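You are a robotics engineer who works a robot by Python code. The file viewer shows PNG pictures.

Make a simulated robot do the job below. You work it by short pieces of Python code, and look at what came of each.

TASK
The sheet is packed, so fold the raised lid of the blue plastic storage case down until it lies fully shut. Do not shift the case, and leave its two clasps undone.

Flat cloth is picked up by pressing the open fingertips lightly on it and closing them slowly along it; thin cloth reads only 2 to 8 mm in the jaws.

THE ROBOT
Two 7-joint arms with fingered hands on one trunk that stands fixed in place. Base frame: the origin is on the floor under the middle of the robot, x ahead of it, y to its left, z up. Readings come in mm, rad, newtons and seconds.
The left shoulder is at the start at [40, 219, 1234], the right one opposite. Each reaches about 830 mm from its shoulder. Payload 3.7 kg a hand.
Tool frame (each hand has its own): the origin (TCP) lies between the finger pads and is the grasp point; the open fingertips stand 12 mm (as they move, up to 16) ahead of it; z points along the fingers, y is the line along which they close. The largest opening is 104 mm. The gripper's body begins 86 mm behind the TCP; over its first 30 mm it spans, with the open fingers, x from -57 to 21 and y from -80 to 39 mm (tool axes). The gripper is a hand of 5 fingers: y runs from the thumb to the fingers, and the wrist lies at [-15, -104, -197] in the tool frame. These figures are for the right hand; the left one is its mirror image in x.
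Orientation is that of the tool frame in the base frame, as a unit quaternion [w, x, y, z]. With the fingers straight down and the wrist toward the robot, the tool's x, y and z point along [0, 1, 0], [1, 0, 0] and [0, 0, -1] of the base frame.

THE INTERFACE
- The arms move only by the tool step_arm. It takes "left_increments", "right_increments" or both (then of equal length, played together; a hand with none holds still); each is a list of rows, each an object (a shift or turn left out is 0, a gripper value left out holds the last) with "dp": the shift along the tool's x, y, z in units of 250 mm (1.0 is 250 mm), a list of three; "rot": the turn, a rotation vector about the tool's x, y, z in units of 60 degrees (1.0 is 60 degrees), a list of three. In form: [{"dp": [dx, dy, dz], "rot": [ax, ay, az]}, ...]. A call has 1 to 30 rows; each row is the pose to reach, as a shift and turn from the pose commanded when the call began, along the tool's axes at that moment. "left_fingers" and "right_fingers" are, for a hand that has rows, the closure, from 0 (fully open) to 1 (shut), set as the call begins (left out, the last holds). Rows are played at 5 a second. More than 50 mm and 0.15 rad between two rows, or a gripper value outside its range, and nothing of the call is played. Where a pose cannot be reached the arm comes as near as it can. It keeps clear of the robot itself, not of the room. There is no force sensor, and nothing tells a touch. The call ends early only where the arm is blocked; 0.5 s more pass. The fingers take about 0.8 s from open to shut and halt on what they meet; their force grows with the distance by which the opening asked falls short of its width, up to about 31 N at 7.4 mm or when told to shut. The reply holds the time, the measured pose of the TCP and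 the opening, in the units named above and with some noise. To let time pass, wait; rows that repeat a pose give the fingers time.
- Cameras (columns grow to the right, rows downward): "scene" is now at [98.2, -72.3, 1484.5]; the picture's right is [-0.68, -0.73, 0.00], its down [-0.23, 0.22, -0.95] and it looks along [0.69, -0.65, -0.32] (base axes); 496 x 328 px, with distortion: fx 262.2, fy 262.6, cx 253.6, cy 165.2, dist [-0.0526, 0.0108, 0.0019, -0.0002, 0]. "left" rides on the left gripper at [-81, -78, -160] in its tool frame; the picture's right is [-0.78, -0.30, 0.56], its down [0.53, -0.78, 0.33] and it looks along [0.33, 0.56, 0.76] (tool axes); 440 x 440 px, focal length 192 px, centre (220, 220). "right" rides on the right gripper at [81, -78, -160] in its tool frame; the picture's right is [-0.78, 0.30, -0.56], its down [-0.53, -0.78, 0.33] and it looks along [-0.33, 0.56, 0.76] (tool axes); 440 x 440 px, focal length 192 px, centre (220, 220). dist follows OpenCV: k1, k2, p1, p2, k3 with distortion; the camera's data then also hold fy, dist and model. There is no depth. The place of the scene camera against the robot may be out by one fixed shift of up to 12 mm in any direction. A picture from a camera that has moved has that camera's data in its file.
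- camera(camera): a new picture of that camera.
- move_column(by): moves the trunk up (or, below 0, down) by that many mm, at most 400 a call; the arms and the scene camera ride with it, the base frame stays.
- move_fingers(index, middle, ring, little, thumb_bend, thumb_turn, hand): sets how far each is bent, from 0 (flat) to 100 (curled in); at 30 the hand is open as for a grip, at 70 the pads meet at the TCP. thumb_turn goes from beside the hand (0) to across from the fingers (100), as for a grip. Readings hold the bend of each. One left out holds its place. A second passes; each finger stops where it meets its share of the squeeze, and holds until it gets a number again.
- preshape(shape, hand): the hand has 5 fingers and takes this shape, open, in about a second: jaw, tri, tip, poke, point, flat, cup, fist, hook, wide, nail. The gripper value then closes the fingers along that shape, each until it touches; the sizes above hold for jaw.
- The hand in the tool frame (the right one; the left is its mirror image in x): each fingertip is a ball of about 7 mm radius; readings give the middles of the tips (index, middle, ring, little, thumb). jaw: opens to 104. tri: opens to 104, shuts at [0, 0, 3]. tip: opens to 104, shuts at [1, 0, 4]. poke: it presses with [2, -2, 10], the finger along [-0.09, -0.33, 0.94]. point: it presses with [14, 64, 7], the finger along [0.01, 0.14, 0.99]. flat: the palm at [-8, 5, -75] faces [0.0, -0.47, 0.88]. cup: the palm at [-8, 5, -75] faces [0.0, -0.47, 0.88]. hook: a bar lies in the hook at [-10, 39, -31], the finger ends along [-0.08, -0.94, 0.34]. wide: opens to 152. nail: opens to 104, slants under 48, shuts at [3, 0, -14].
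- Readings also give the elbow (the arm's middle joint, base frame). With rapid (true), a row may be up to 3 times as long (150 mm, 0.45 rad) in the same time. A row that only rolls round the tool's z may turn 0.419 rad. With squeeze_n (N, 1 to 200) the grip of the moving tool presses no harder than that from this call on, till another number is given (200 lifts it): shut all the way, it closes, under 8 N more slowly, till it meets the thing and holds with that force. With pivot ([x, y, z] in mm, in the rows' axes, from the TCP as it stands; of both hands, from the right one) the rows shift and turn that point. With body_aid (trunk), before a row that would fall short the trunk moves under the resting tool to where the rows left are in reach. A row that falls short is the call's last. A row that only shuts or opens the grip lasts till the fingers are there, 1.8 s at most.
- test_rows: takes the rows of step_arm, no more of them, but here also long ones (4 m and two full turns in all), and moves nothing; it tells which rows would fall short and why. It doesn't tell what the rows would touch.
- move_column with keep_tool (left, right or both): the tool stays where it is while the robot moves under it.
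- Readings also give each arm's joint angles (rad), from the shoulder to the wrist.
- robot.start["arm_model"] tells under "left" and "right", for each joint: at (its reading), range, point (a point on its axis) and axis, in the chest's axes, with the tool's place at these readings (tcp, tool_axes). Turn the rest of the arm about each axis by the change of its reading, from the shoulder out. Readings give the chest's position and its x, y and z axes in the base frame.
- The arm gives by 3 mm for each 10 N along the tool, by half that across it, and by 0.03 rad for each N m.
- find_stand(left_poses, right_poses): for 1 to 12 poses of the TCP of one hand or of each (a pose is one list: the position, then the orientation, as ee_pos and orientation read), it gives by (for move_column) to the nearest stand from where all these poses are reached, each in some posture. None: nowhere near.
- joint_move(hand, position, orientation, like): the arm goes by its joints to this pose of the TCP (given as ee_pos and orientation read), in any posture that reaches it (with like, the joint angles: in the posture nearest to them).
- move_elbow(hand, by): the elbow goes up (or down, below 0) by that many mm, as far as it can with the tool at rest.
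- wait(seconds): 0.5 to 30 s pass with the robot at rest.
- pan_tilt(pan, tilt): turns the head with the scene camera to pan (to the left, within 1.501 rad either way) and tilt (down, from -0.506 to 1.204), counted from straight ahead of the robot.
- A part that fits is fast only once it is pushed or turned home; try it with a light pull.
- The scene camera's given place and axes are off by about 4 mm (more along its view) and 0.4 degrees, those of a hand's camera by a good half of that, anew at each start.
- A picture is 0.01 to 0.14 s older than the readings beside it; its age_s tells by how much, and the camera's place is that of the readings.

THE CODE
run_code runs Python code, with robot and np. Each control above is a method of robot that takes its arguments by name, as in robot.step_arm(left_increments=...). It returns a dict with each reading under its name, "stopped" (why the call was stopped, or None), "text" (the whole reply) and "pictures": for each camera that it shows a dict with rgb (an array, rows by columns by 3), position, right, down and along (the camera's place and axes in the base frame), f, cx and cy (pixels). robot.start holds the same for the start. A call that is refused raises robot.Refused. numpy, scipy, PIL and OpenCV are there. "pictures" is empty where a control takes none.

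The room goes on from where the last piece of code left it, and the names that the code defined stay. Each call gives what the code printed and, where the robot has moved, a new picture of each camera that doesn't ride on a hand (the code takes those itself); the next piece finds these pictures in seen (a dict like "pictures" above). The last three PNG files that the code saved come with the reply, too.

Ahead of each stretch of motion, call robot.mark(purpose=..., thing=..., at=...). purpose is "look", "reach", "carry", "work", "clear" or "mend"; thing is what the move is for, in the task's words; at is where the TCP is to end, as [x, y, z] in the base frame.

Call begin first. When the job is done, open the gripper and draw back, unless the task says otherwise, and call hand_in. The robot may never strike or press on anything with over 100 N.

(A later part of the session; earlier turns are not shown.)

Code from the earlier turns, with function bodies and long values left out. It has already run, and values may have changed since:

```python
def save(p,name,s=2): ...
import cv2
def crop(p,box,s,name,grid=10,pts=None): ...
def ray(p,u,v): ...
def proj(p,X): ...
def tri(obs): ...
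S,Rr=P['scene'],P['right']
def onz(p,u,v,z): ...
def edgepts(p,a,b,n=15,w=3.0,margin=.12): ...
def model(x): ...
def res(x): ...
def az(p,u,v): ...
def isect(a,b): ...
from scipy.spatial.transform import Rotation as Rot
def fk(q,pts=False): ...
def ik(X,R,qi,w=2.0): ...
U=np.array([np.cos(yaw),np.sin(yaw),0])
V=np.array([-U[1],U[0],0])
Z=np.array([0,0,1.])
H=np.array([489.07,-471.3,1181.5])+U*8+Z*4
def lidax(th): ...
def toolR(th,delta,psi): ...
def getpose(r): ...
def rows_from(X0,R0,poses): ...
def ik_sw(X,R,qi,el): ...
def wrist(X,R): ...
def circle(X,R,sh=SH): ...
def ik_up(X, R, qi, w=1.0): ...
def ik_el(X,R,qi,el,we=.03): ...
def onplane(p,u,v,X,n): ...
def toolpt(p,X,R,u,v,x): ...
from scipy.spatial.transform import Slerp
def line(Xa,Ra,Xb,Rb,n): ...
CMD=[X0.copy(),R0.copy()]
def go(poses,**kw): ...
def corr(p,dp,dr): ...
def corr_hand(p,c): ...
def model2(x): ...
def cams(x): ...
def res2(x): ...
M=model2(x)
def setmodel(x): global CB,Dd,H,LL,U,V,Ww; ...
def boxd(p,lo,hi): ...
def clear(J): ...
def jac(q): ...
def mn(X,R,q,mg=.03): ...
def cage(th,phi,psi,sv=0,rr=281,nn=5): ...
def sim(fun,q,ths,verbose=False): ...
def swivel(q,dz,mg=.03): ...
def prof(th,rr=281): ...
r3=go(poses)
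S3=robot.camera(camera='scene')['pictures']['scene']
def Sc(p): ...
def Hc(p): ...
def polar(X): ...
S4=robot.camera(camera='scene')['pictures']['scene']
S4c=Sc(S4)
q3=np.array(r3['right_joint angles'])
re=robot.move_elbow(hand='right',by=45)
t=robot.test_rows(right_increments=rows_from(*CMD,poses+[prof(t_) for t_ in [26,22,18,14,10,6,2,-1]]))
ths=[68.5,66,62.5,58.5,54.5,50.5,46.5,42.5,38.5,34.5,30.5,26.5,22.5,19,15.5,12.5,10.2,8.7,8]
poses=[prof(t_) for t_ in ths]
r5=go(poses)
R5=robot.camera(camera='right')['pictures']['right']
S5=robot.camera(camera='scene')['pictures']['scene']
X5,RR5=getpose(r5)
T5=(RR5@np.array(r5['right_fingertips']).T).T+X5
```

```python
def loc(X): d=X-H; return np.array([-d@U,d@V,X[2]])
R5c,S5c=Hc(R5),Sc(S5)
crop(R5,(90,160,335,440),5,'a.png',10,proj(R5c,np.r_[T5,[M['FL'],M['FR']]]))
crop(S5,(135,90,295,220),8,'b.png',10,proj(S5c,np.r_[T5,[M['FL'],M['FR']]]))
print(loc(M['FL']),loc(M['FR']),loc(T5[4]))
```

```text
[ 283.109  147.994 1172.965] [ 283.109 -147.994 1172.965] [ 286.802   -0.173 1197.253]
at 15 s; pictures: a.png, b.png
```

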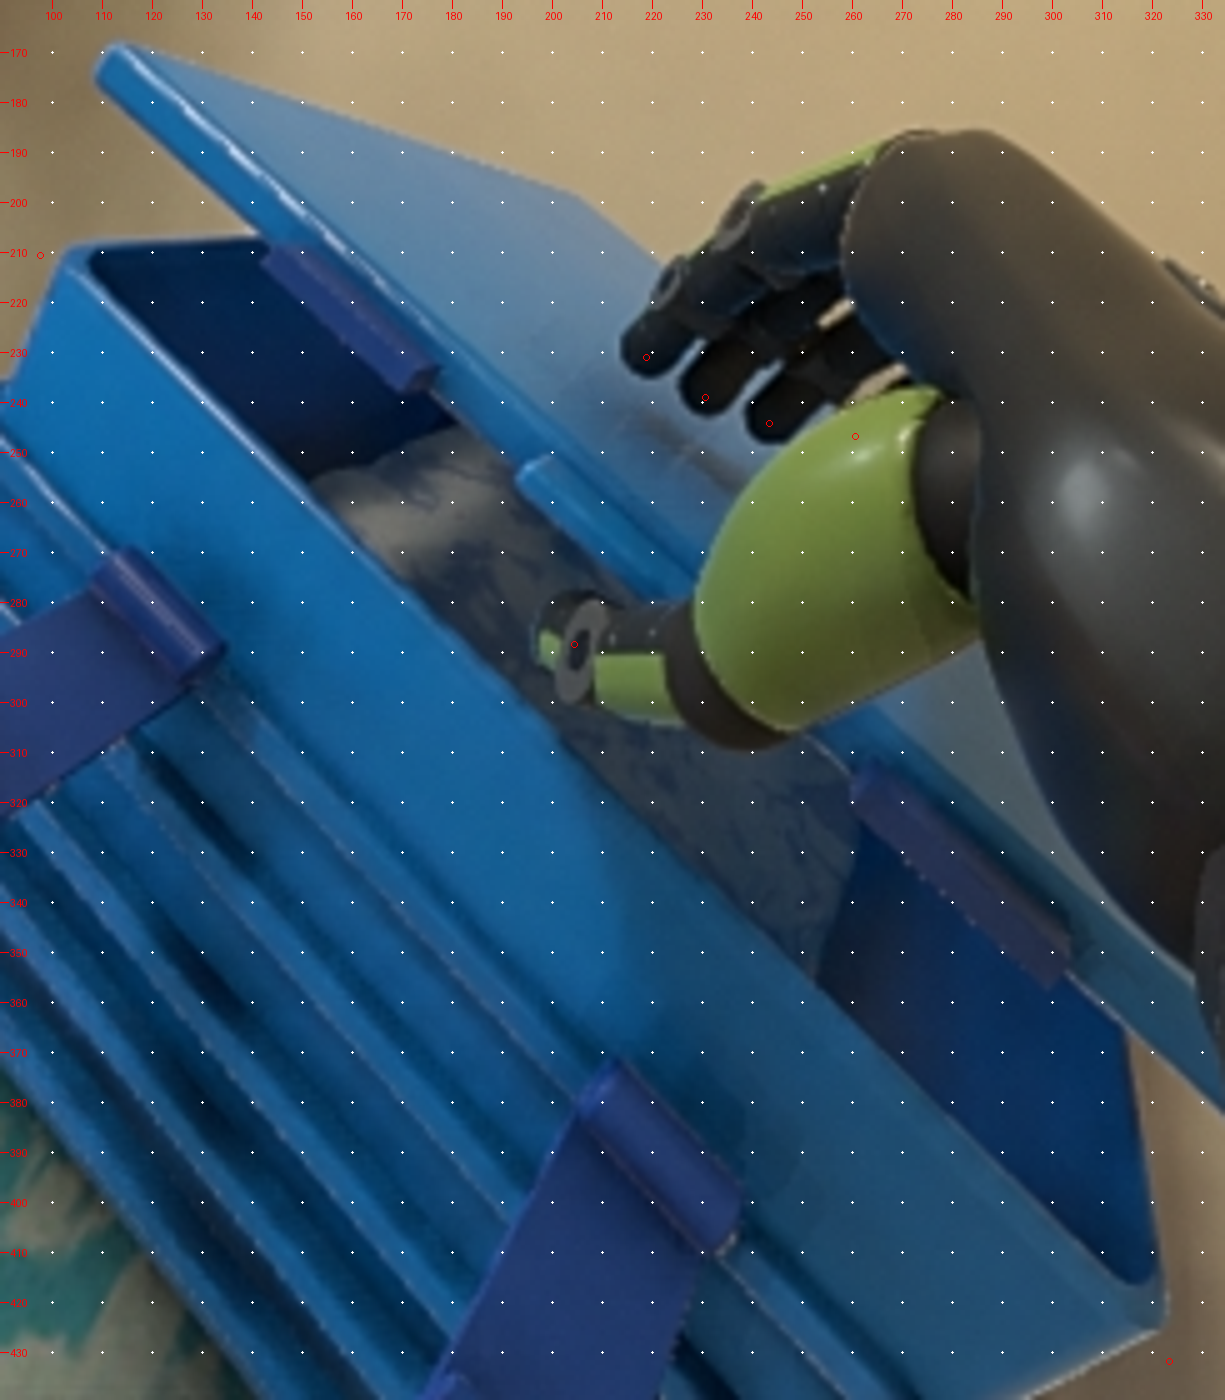

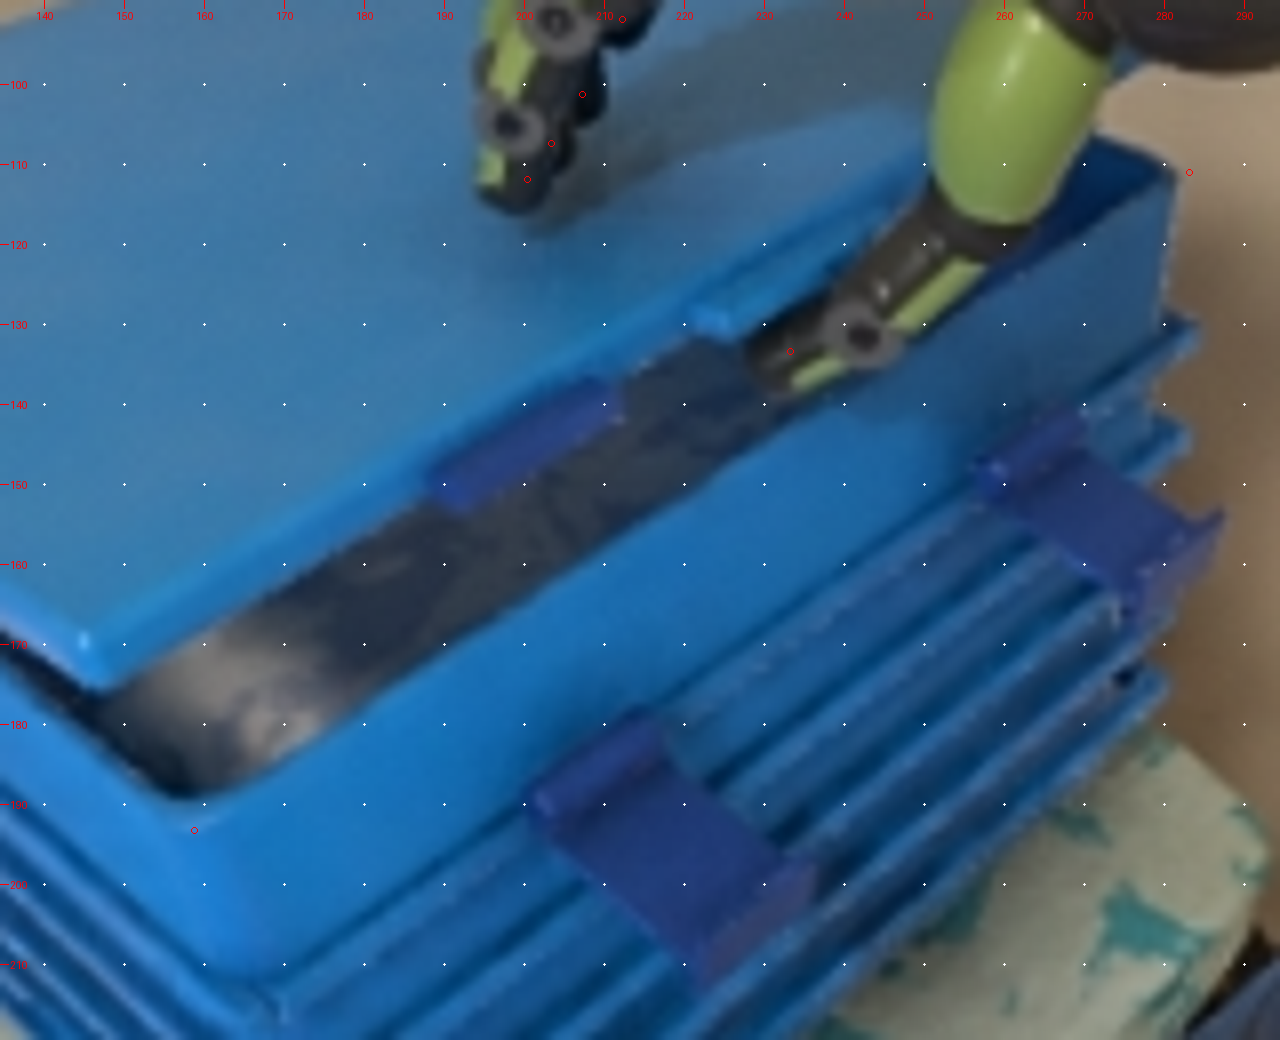

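```python
for n,a,b in [('thumb',(232.3,133.8),(204,285.5)),('index',(199.3,111.3),(219.3,229.3)),('FLrim',(158.7,192.5),(102,208.5)),('FRrim',(281.8,111),(324,425)),('tabL tip bottom',(224.5,132),(192.8,256.5)),('lid FL bottom',(146,176),(107.5,175.5)),('cL tip bottom L',(191.8,154),(141.5,211.5)),('cL tip bottom R',(212.5,141.8),(173,238.3)),('claspR barrel',(257.8,148.3),(208.5,376)),('claspL barrel',(203,189),(111.5,272.5))]:
    X,e=tri([(S5c,*a),(R5c,*b)]);print(n,loc(X),polar(X),np.round(e,1))
print(loc(T5[0]),loc(T5[4]))
```

```text
thumb [ 286.189    1.869 1198.033] [286.911   4.066   1.869] [0.7 0.7]
index [ 244.198   29.523 1235.824] [251.023  13.391  29.523] [0.1 0.1]
FLrim [ 281.126  147.214 1175.068] [281.138  -0.534 147.214] [1.9 1.9]
FRrim [ 280.408 -146.73  1174.273] [ 280.429   -0.698 -146.73 ] [1.5 1.5]
tabL tip bottom [ 293.521   25.03  1216.909] [296.13    7.611  25.03 ] [0.7 0.7]
lid FL bottom [ 283.571  156.35  1213.883] [285.872   7.274 156.35 ] [0.8 0.8]
cL tip bottom L [ 295.544   90.878 1216.143] [298.036   7.414  90.878] [1.2 1.2]
cL tip bottom R [ 293.557   50.834 1215.047] [295.925   7.253  50.834] [2.5 2.5]
claspR barrel [ 296.055  -52.727 1139.678] [298.485  -7.316 -52.727] [0.2 0.2]
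claspL barrel [ 297.387   84.527 1140.875] [299.657  -7.056  84.527] [0.4 0.4]
[ 245.336   28.532 1234.425] [ 286.802   -0.173 1197.253]
at 15 s; pictures: none, as the robot has not moved
```

```python
off=X5-CMD[0]; th5=np.array(r5['right_fingertips'][4])
def bythumb(r_,v_,z_,R):
    p=H-U*r_+V*v_; p[2]=z_; return p-R@th5-off,R
sl=Slerp([0,1],Rot.from_matrix([CMD[1],prof(0)[1]]))
way=[(287,1194.5),(288,1190),(289.8,1185.5),(291.5,1181),(292.3,1177),(292.5,1173),(292.8,1169.5),(293.5,1166.5),(296,1164.5),(301,1164),(305,1164)]
poses=[bythumb(a,0,b,sl(min(1,(k+1)/9)).as_matrix()) for k,(a,b) in enumerate(way)]
X,R=poses[-1];print([loc(X+off+R@np.array(t_)) for t_ in r5['right_fingertips']])
t=robot.test_rows(right_increments=rows_from(*CMD,poses));print(t['text']);assert 'every row is in reach' in t['text']
robot.mark(purpose='work',thing='raised lid of the blue plastic storage case',at=(poses[-1][0]+off).tolist())
r6=go(poses)
R6=robot.camera(camera='right')['pictures']['right'];S6=robot.camera(camera='scene')['pictures']['scene']
save(R6,'a.png',3);crop(S6,(60,60,310,280),6,'b.png',0)
X6,RR6=getpose(r6);T6=(RR6@np.array(r6['right_fingertips']).T).T+X6;print([loc(t_) for t_ in T6])
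```

```text
[array([ 268.849,   35.097, 1201.235]), array([ 257.61 ,   21.797, 1200.868]), array([ 249.742,    8.021, 1204.924]), array([ 244.005,   -7.421, 1215.368]), array([ 305.,    0., 1164.])]
every row is in reach
right fingertips at the last pose, as now bent (base frame): [[257.0, -369.0, 1203.0], [263.0, -385.0, 1203.0], [267.0, -401.0, 1206.0], [267.0, -417.0, 1217.0], [212.0, -392.0, 1165.0]]
stopped None err [-0.818  0.384  1.435] [-0.158 -0.24  -0.044]
time 17.4
right_ee_pos [234.5, -385.1, 1187.9]
right_gripper_width 47.0
right_bend [52.0, 52.0, 52.0, 52.0, 53.0, 100.0]
right_fingertips [[6.5, 30.1, 3.5], [-10.9, 30.4, 4.2], [-26.6, 31.1, -0.4], [-42.3, 33.6, -11.7], [1.1, -32.3, 2.0]]
right_joint angles [2.114, 2.56, -1.429, 2.407, 2.217, -1.033, -0.522]
right_elbow [-179.5, -409.3, 1106.1]
chest position [-0.0, -1.3, 1234.6]
[array([ 266.018,   35.191, 1203.72 ]), array([ 254.804,   21.868, 1203.421]), array([ 246.981,    8.082, 1207.529]), array([ 241.322,   -7.358, 1218.019]), array([ 302.07 ,    0.117, 1166.367])]
at 17 s; pictures: scene, a.png, b.png
```

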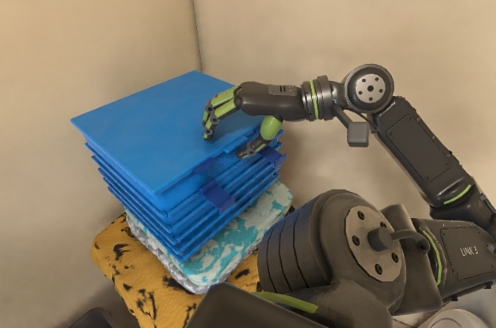

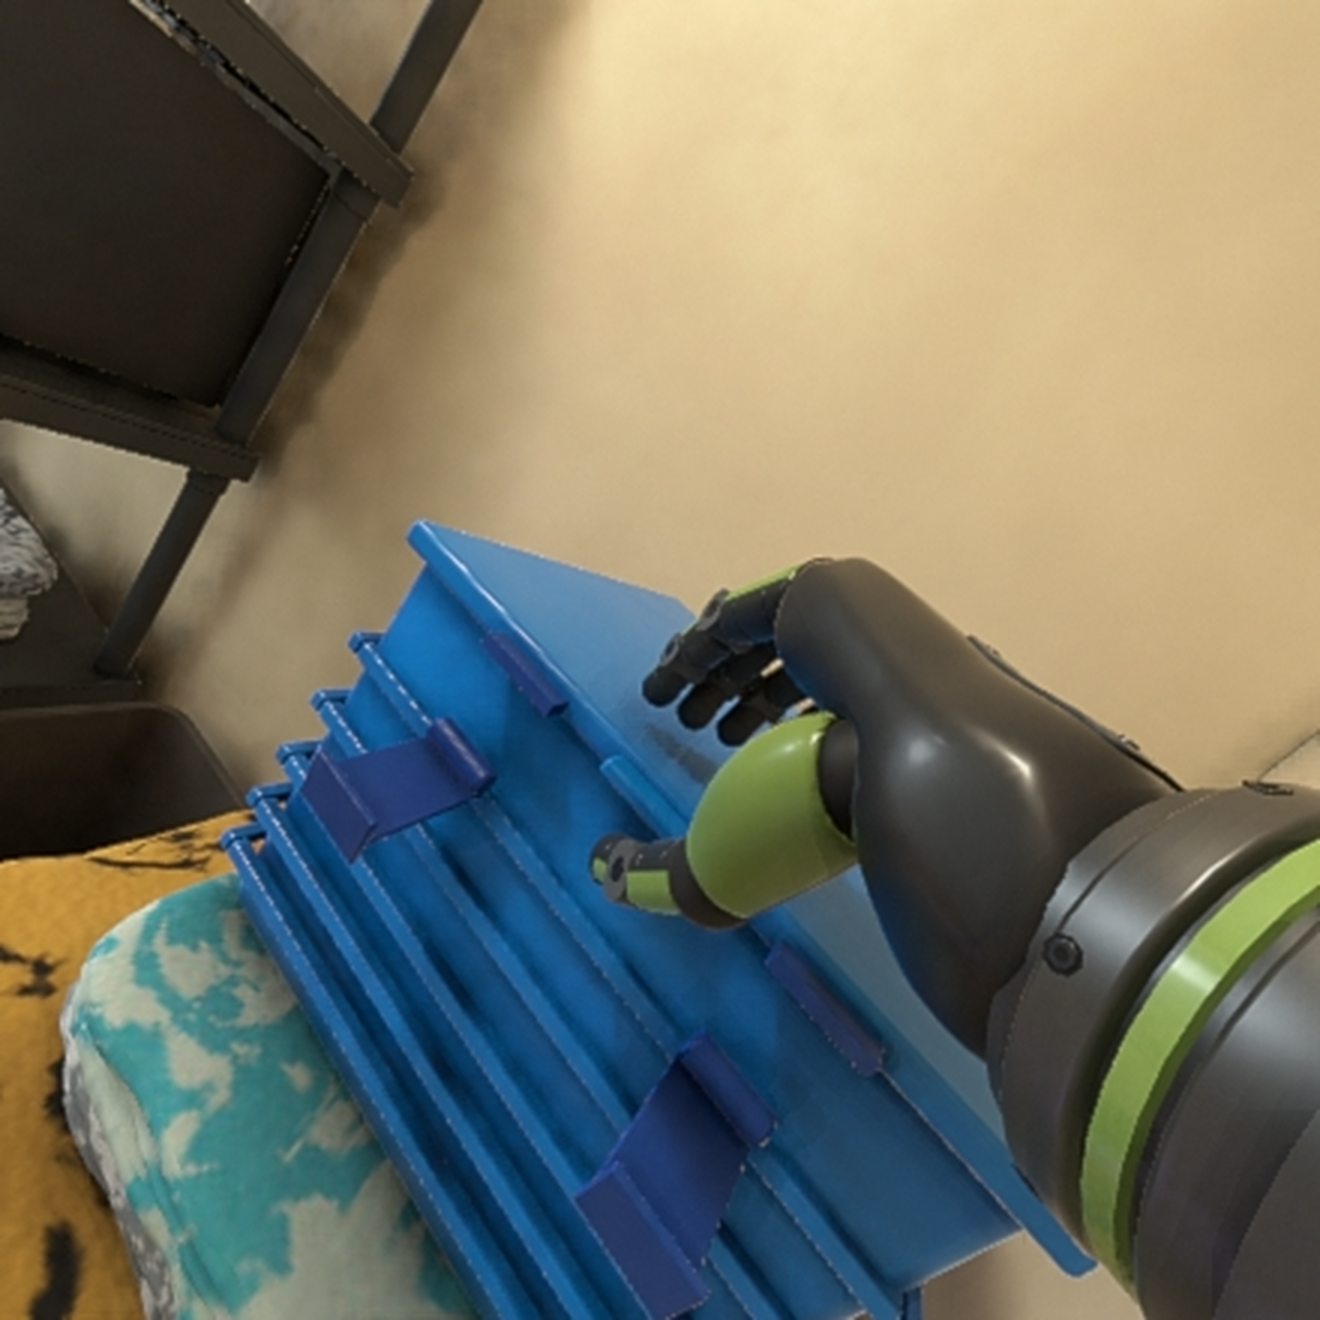

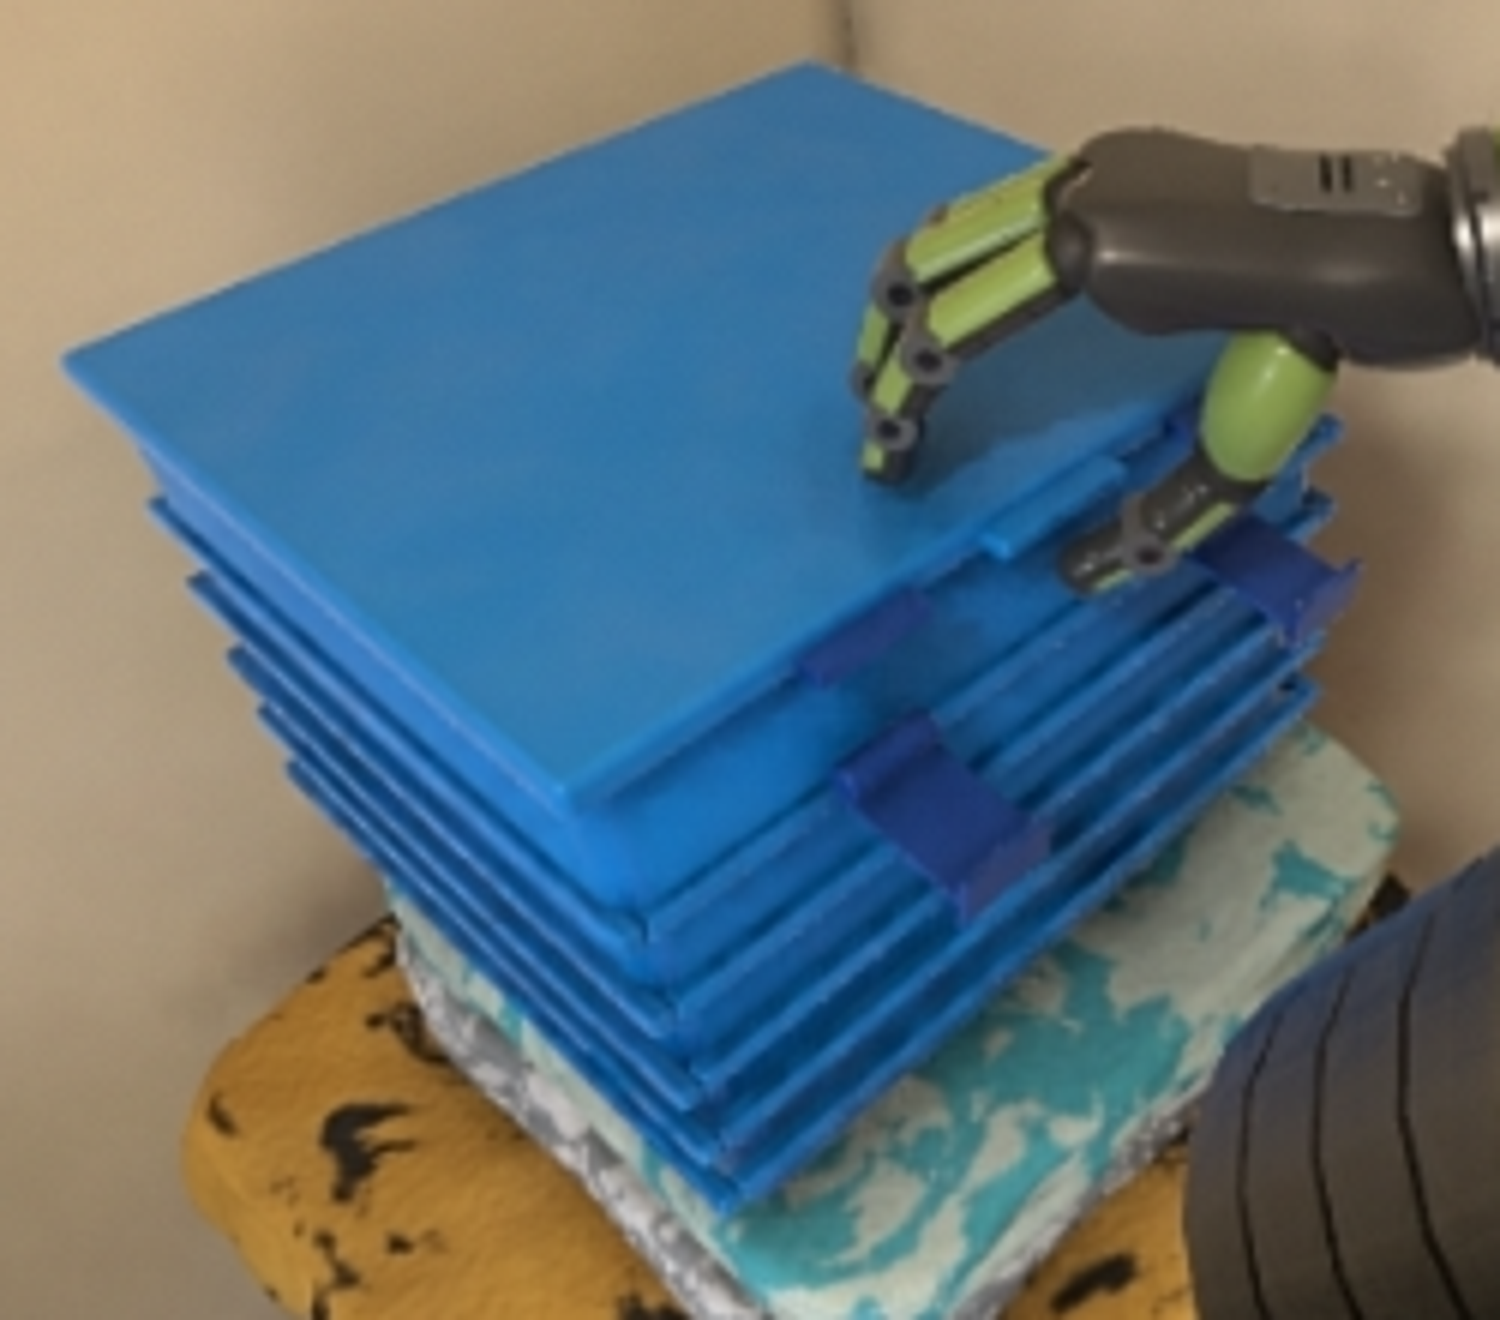

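```python
R6c,S6c=Hc(R6),Sc(S6)
def lidc(th,t):
    r,n=lidax(th); return np.array([H+V*sv*153.5+r*rr+n*t for sv in (1,-1) for rr in (0,287.5)])
pts=np.r_[lidc(0,0),lidc(0,11.3)]
crop(R6,(120,160,240,290),10,'a.png',10,proj(R6c,pts))
crop(S6,(60,60,260,215),7,'b.png',10,proj(S6c,pts))
crop(R6,(240,300,380,440),9,'c.png',10,proj(R6c,pts))
```

```text
at 17 s; pictures: a.png, b.png, c.png
```

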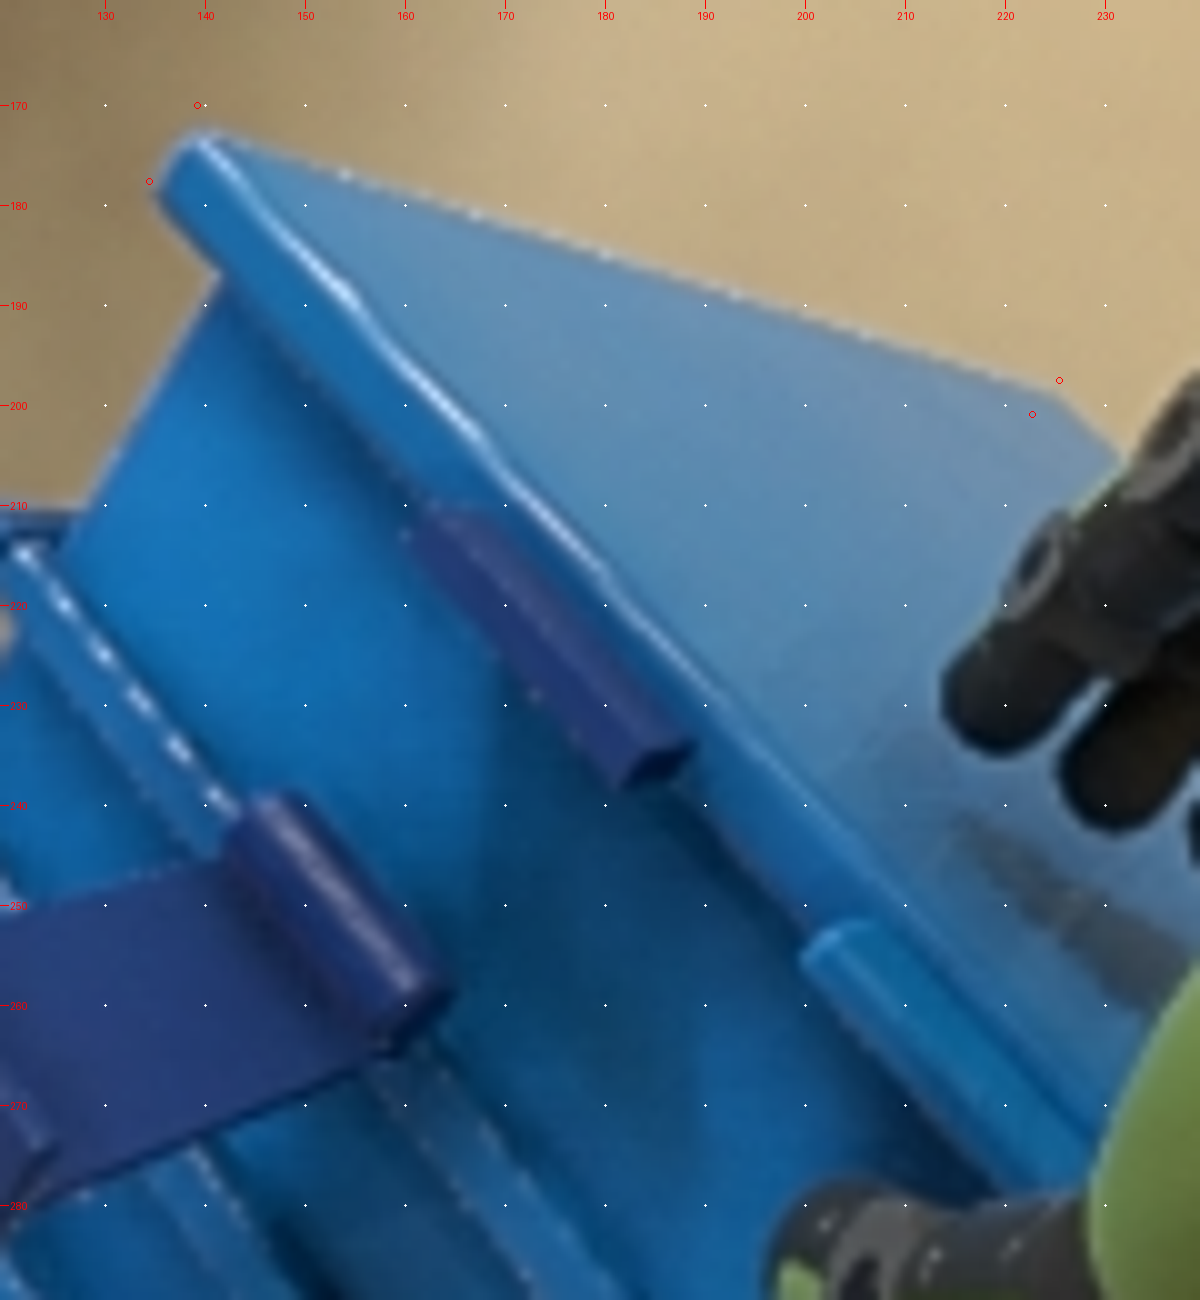

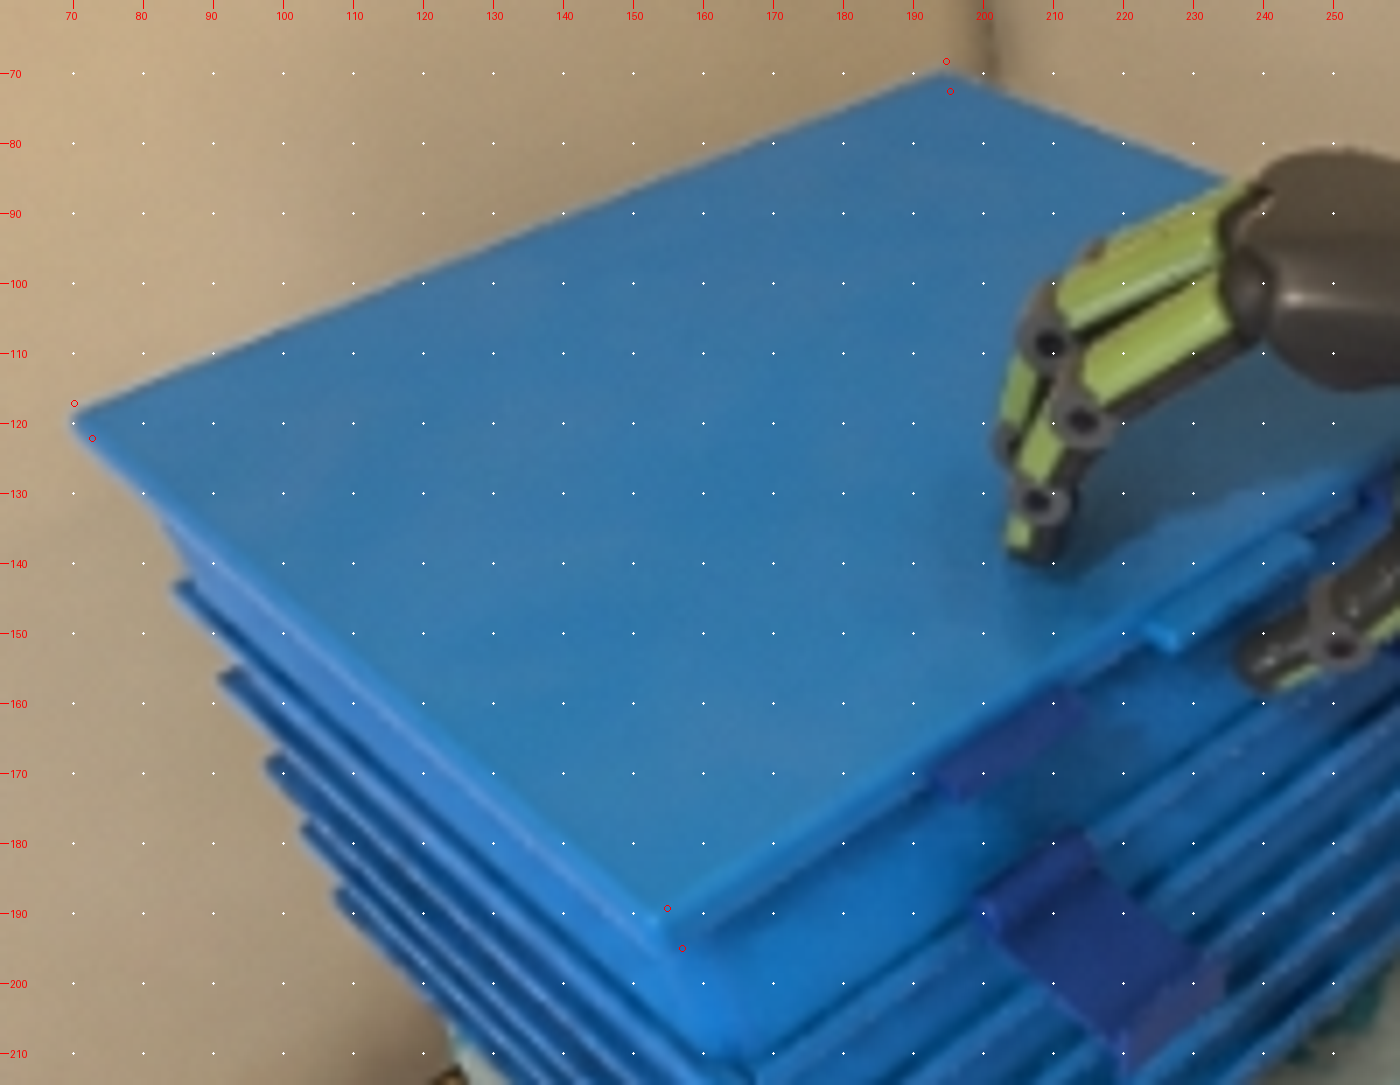

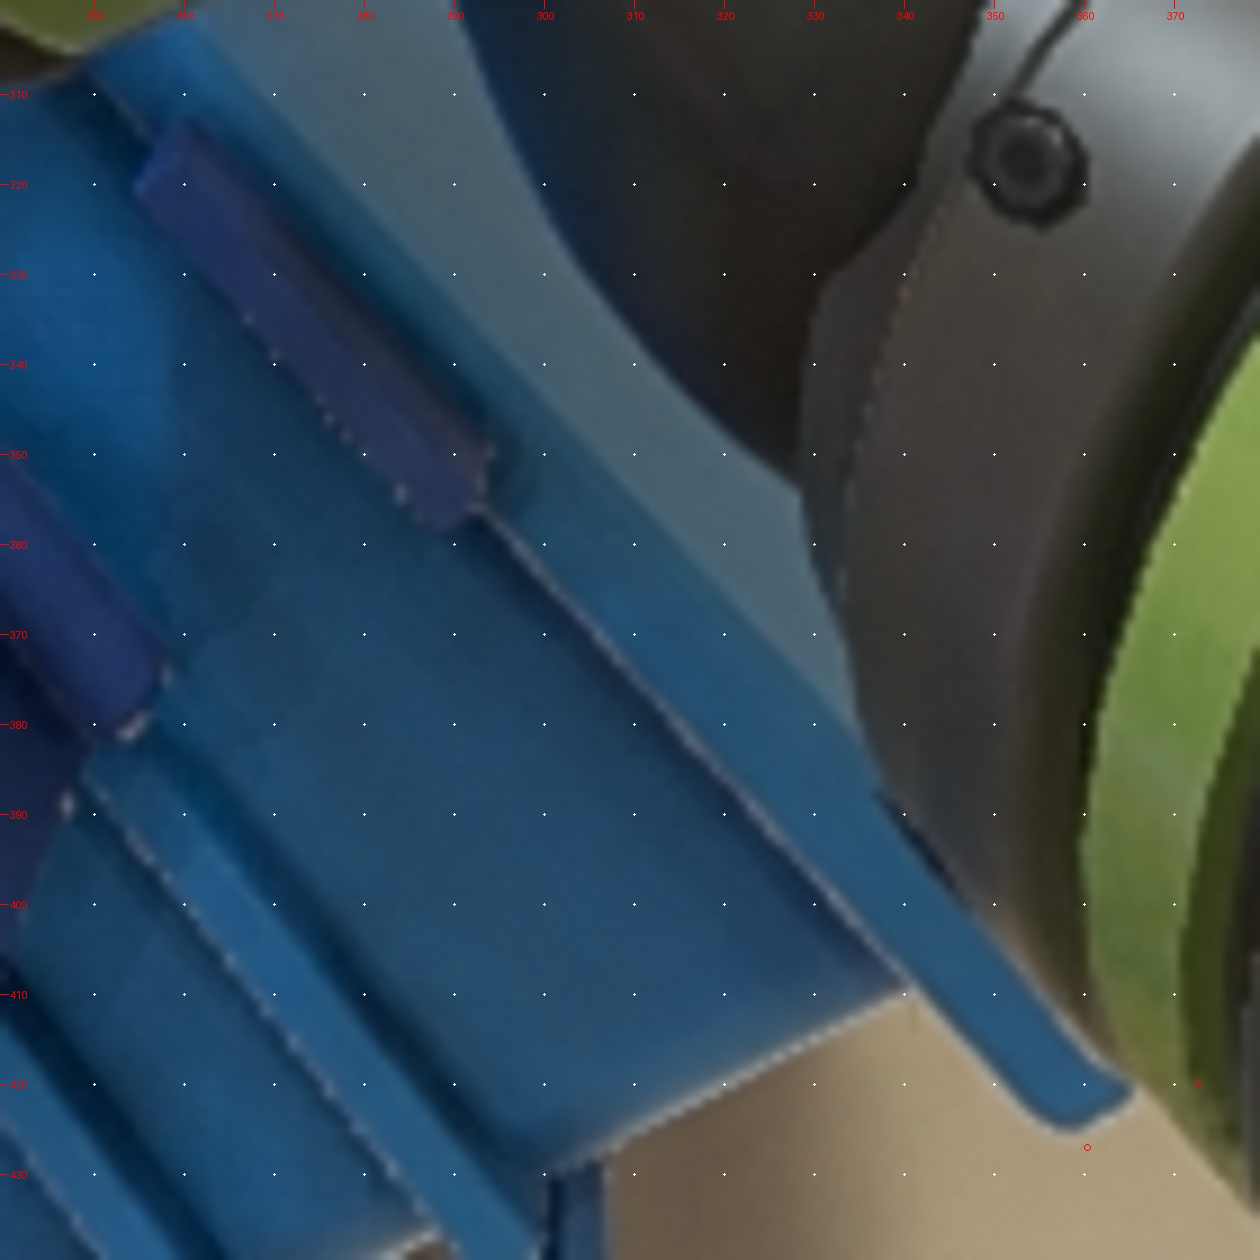

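```python
Xc,Rc=CMD[0].copy(),CMD[1].copy()
way=[(3,0,.5),(6,-1,3),(8,-3,10),(9,-7,24),(9,-12,44),(7,-17,68),(3,-22,94),(-1,-26,118),(-5,-29,138),(-8,-31,151),(-9,-32,156)]
poses=[(Xc-U*a+V*b+Z*c,Rc) for a,b,c in way]
q=np.array(r6['right_joint angles'])
for X,R in poses:
    q,e=mn(X+(X6-Xc),R,q,mg=.005);J=fk(q,1)[2];print(q.round(2),J[3].round(),round(clear(J)),round(e,1))
t=robot.test_rows(right_increments=rows_from(*CMD,poses));print(t['text']);assert 'every row is in reach' in t['text']
robot.mark(purpose='clear',thing='lid of the blue plastic storage case',at=poses[-1][0].tolist())
r7=go(poses,right_fingers=0.0)
R7=robot.camera(camera='right')['pictures']['right'];S7=robot.camera(camera='scene')['pictures']['scene']
save(R7,'a.png',2);crop(S7,(60,50,310,280),5,'b.png',0,proj(Sc(S7),pts))
# case shift: ribs and clasps before (S4) against now
g=lambda p:cv2.cvtColor(np.asarray(p['rgb']).astype(np.uint8),cv2.COLOR_RGB2GRAY).astype(np.float32)
for nm,(a,b,c,d) in dict(ribs=(150,205,215,260),leftribs=(90,160,125,195),clasp=(200,182,240,215),cushion=(95,225,160,290)).items():
    m=cv2.matchTemplate(g(S7)[b-6:d+6,a-6:c+6],g(S4)[b:d,a:c],cv2.TM_CCOEFF_NORMED);print(nm,np.array(np.unravel_index(m.argmax(),m.shape))-6,m.max())
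```

```text
[ 2.18  2.56 -1.43  2.41  2.19 -1.1  -0.48] [-169. -409. 1092.] 158 0.0
[ 2.21  2.56 -1.42  2.4   2.19 -1.12 -0.47] [-166. -409. 1087.] 162 0.1
[ 2.2   2.55 -1.39  2.39  2.2  -1.14 -0.45] [-165. -412. 1090.] 169 0.2
[ 2.19  2.51 -1.33  2.37  2.23 -1.15 -0.42] [-162. -421. 1098.] 179 0.0
[ 2.16  2.46 -1.26  2.33  2.25 -1.17 -0.38] [-157. -433. 1110.] 191 0.0
[ 2.13  2.39 -1.19  2.28  2.27 -1.19 -0.34] [-149. -448. 1125.] 191 0.0
[ 2.09  2.31 -1.1   2.22  2.28 -1.21 -0.29] [-139. -464. 1143.] 191 0.0
[ 2.05  2.24 -1.03  2.16  2.28 -1.23 -0.24] [-127. -477. 1160.] 191 0.0
[ 2.01  2.18 -0.96  2.11  2.28 -1.26 -0.21] [-116. -488. 1173.] 191 0.0
[ 1.99  2.14 -0.92  2.07  2.27 -1.27 -0.19] [-108. -494. 1182.] 191 0.0
[ 1.98  2.12 -0.9   2.05  2.27 -1.28 -0.18] [-105. -497. 1186.] 191 0.1
every row is in reach
right fingertips at the last pose, as now bent (base frame): [[256.0, -403.0, 1359.0], [262.0, -418.0, 1359.0], [266.0, -434.0, 1363.0], [266.0, -450.0, 1373.0], [211.0, -426.0, 1321.0]]
stopped None err [-1.009  0.922  1.235] [-0.187 -0.09   0.008]
time 20.5
right_ee_pos [233.8, -417.8, 1343.7]
right_gripper_width 98.2
right_bend [33.0, 30.0, 30.0, 30.0, 33.0, 97.0]
right_fingertips [[6.0, 54.1, 4.2], [-11.4, 58.5, 3.9], [-28.0, 59.3, -0.2], [-43.0, 56.6, -19.0], [0.1, -60.2, 1.1]]
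right_joint angles [1.958, 2.129, -0.885, 2.058, 2.279, -1.267, -0.182]
right_elbow [-109.0, -494.2, 1190.0]
chest position [-0.1, -1.1, 1234.0]
ribs [-1 -2] 0.945352
leftribs [-1 -2] 0.97241884
clasp [-1 -3] 0.905796
cushion [0 0] 0.9679178
at 21 s; pictures: scene, a.png, b.png
```

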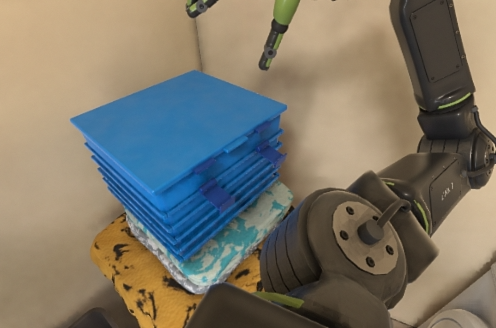

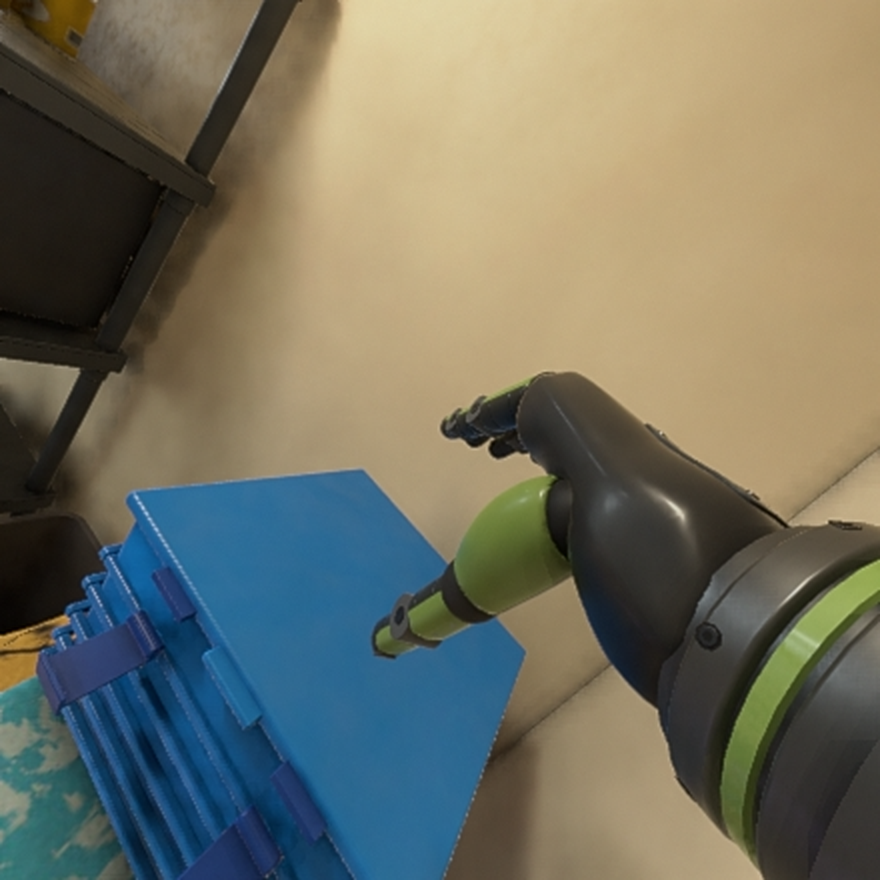

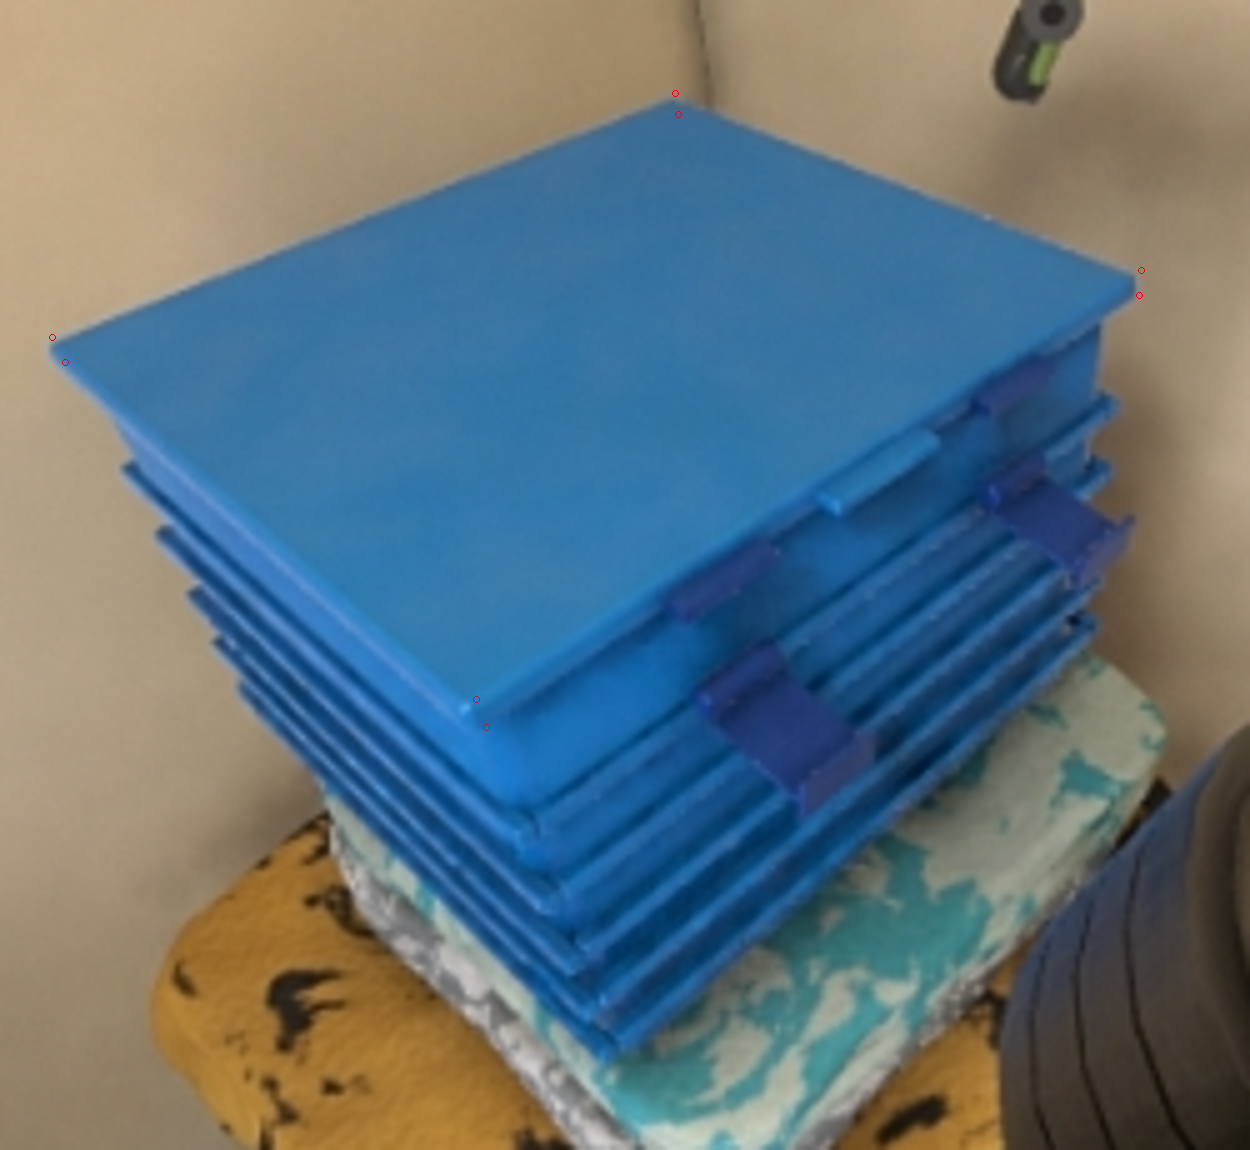

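```python
def shift(A,B,box):
    a,b,c,d=box;m=cv2.matchTemplate(g(B)[b-6:d+6,a-6:c+6],g(A)[b:d,a:c],cv2.TM_CCOEFF_NORMED);i,j=np.unravel_index(m.argmax(),m.shape)
    f=lambda l,c_,r_:(l-r_)/(2*(l-2*c_+r_))
    return np.array([j-6+f(m[i,j-1],m[i,j],m[i,j+1]),i-6+f(m[i-1,j],m[i,j],m[i+1,j])])
B=dict(ribs=(150,205,215,260),leftribs=(90,160,125,195),clasp=(200,182,240,215),orange=(95,225,160,290),teal=(195,250,240,280))
for nm,Sx in [('S5',S5),('S6',S6),('S7',S7)]:
    print(nm,Sx['position']-S4['position'],(Sx['along']-S4['along'])*262,{k:shift(S4,Sx,b).round(1) for k,b in B.items()})
for k,z in [('clasp',1135),('leftribs',1080),('ribs',1070),('teal',980),('orange',800)]:
    b=B[k];c=np.array([(b[0]+b[2])/2,(b[1]+b[3])/2])
    print(k,[ (onz(Sc(Sx),*(c+shift(S4,Sx,b)),z)-onz(S4c,*c,z)).round(1) for Sx in (S5,S6,S7)])
for k,b in dict(FL=(250,300,290,321),clasp=(370,285,412,321),left=(196,235,225,300)).items(): print(k,shift(S,S3,b))
```

```text
S5 [-3.1  0.7  0.6] [ 0.314 -0.105  0.262] {'ribs': array([-1. , -0.6]), 'leftribs': array([-0.5, -0.4]), 'clasp': array([-1.5, -0.4]), 'orange': array([-0.3, -0. ]), 'teal': array([-1.2, -0.4])}
S6 [-1.7  0.5  0.5] [ 0.157 -0.052  0.131] {'ribs': array([-2. , -1.2]), 'leftribs': array([-0.8, -0.3]), 'clasp': array([-2.7, -0.8]), 'orange': array([-0.2,  0. ]), 'teal': array([-1.3, -1. ])}
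S7 [-1.2 -0.1  0.2] [0.105 0.026 0.026] {'ribs': array([-2.1, -1.2]), 'leftribs': array([-1.8, -1.1]), 'clasp': array([-2.8, -0.9]), 'orange': array([-0.4,  0.1]), 'teal': array([-1.3, -1. ])}
clasp [array([ 0.6, -0.1,  0. ]), array([3.6, 0.3, 0. ]), array([ 4., -0.,  0.])]
leftribs [array([ 1.3, -0.9,  0. ]), array([ 1.9, -0.1,  0. ]), array([ 5.7, -1.3,  0. ])]
ribs [array([ 0.5, -0.3,  0. ]), array([ 3.6, -0.6,  0. ]), array([ 3.9, -0.7,  0. ])]
teal [array([0.6, 0.2, 0. ]), array([ 2.3, -0.7,  0. ]), array([ 2.4, -0.9,  0. ])]
orange [array([0., 0., 0.]), array([0.2, 0.3, 0. ]), array([0.3, 0.5, 0. ])]
FL [-0.039  0.229]
clasp [0.165 0.24 ]
left [-0.174  0.301]
at 21 s; pictures: none, as the robot has not moved
```

Request:
hand_in()

```text
Handed in.
```

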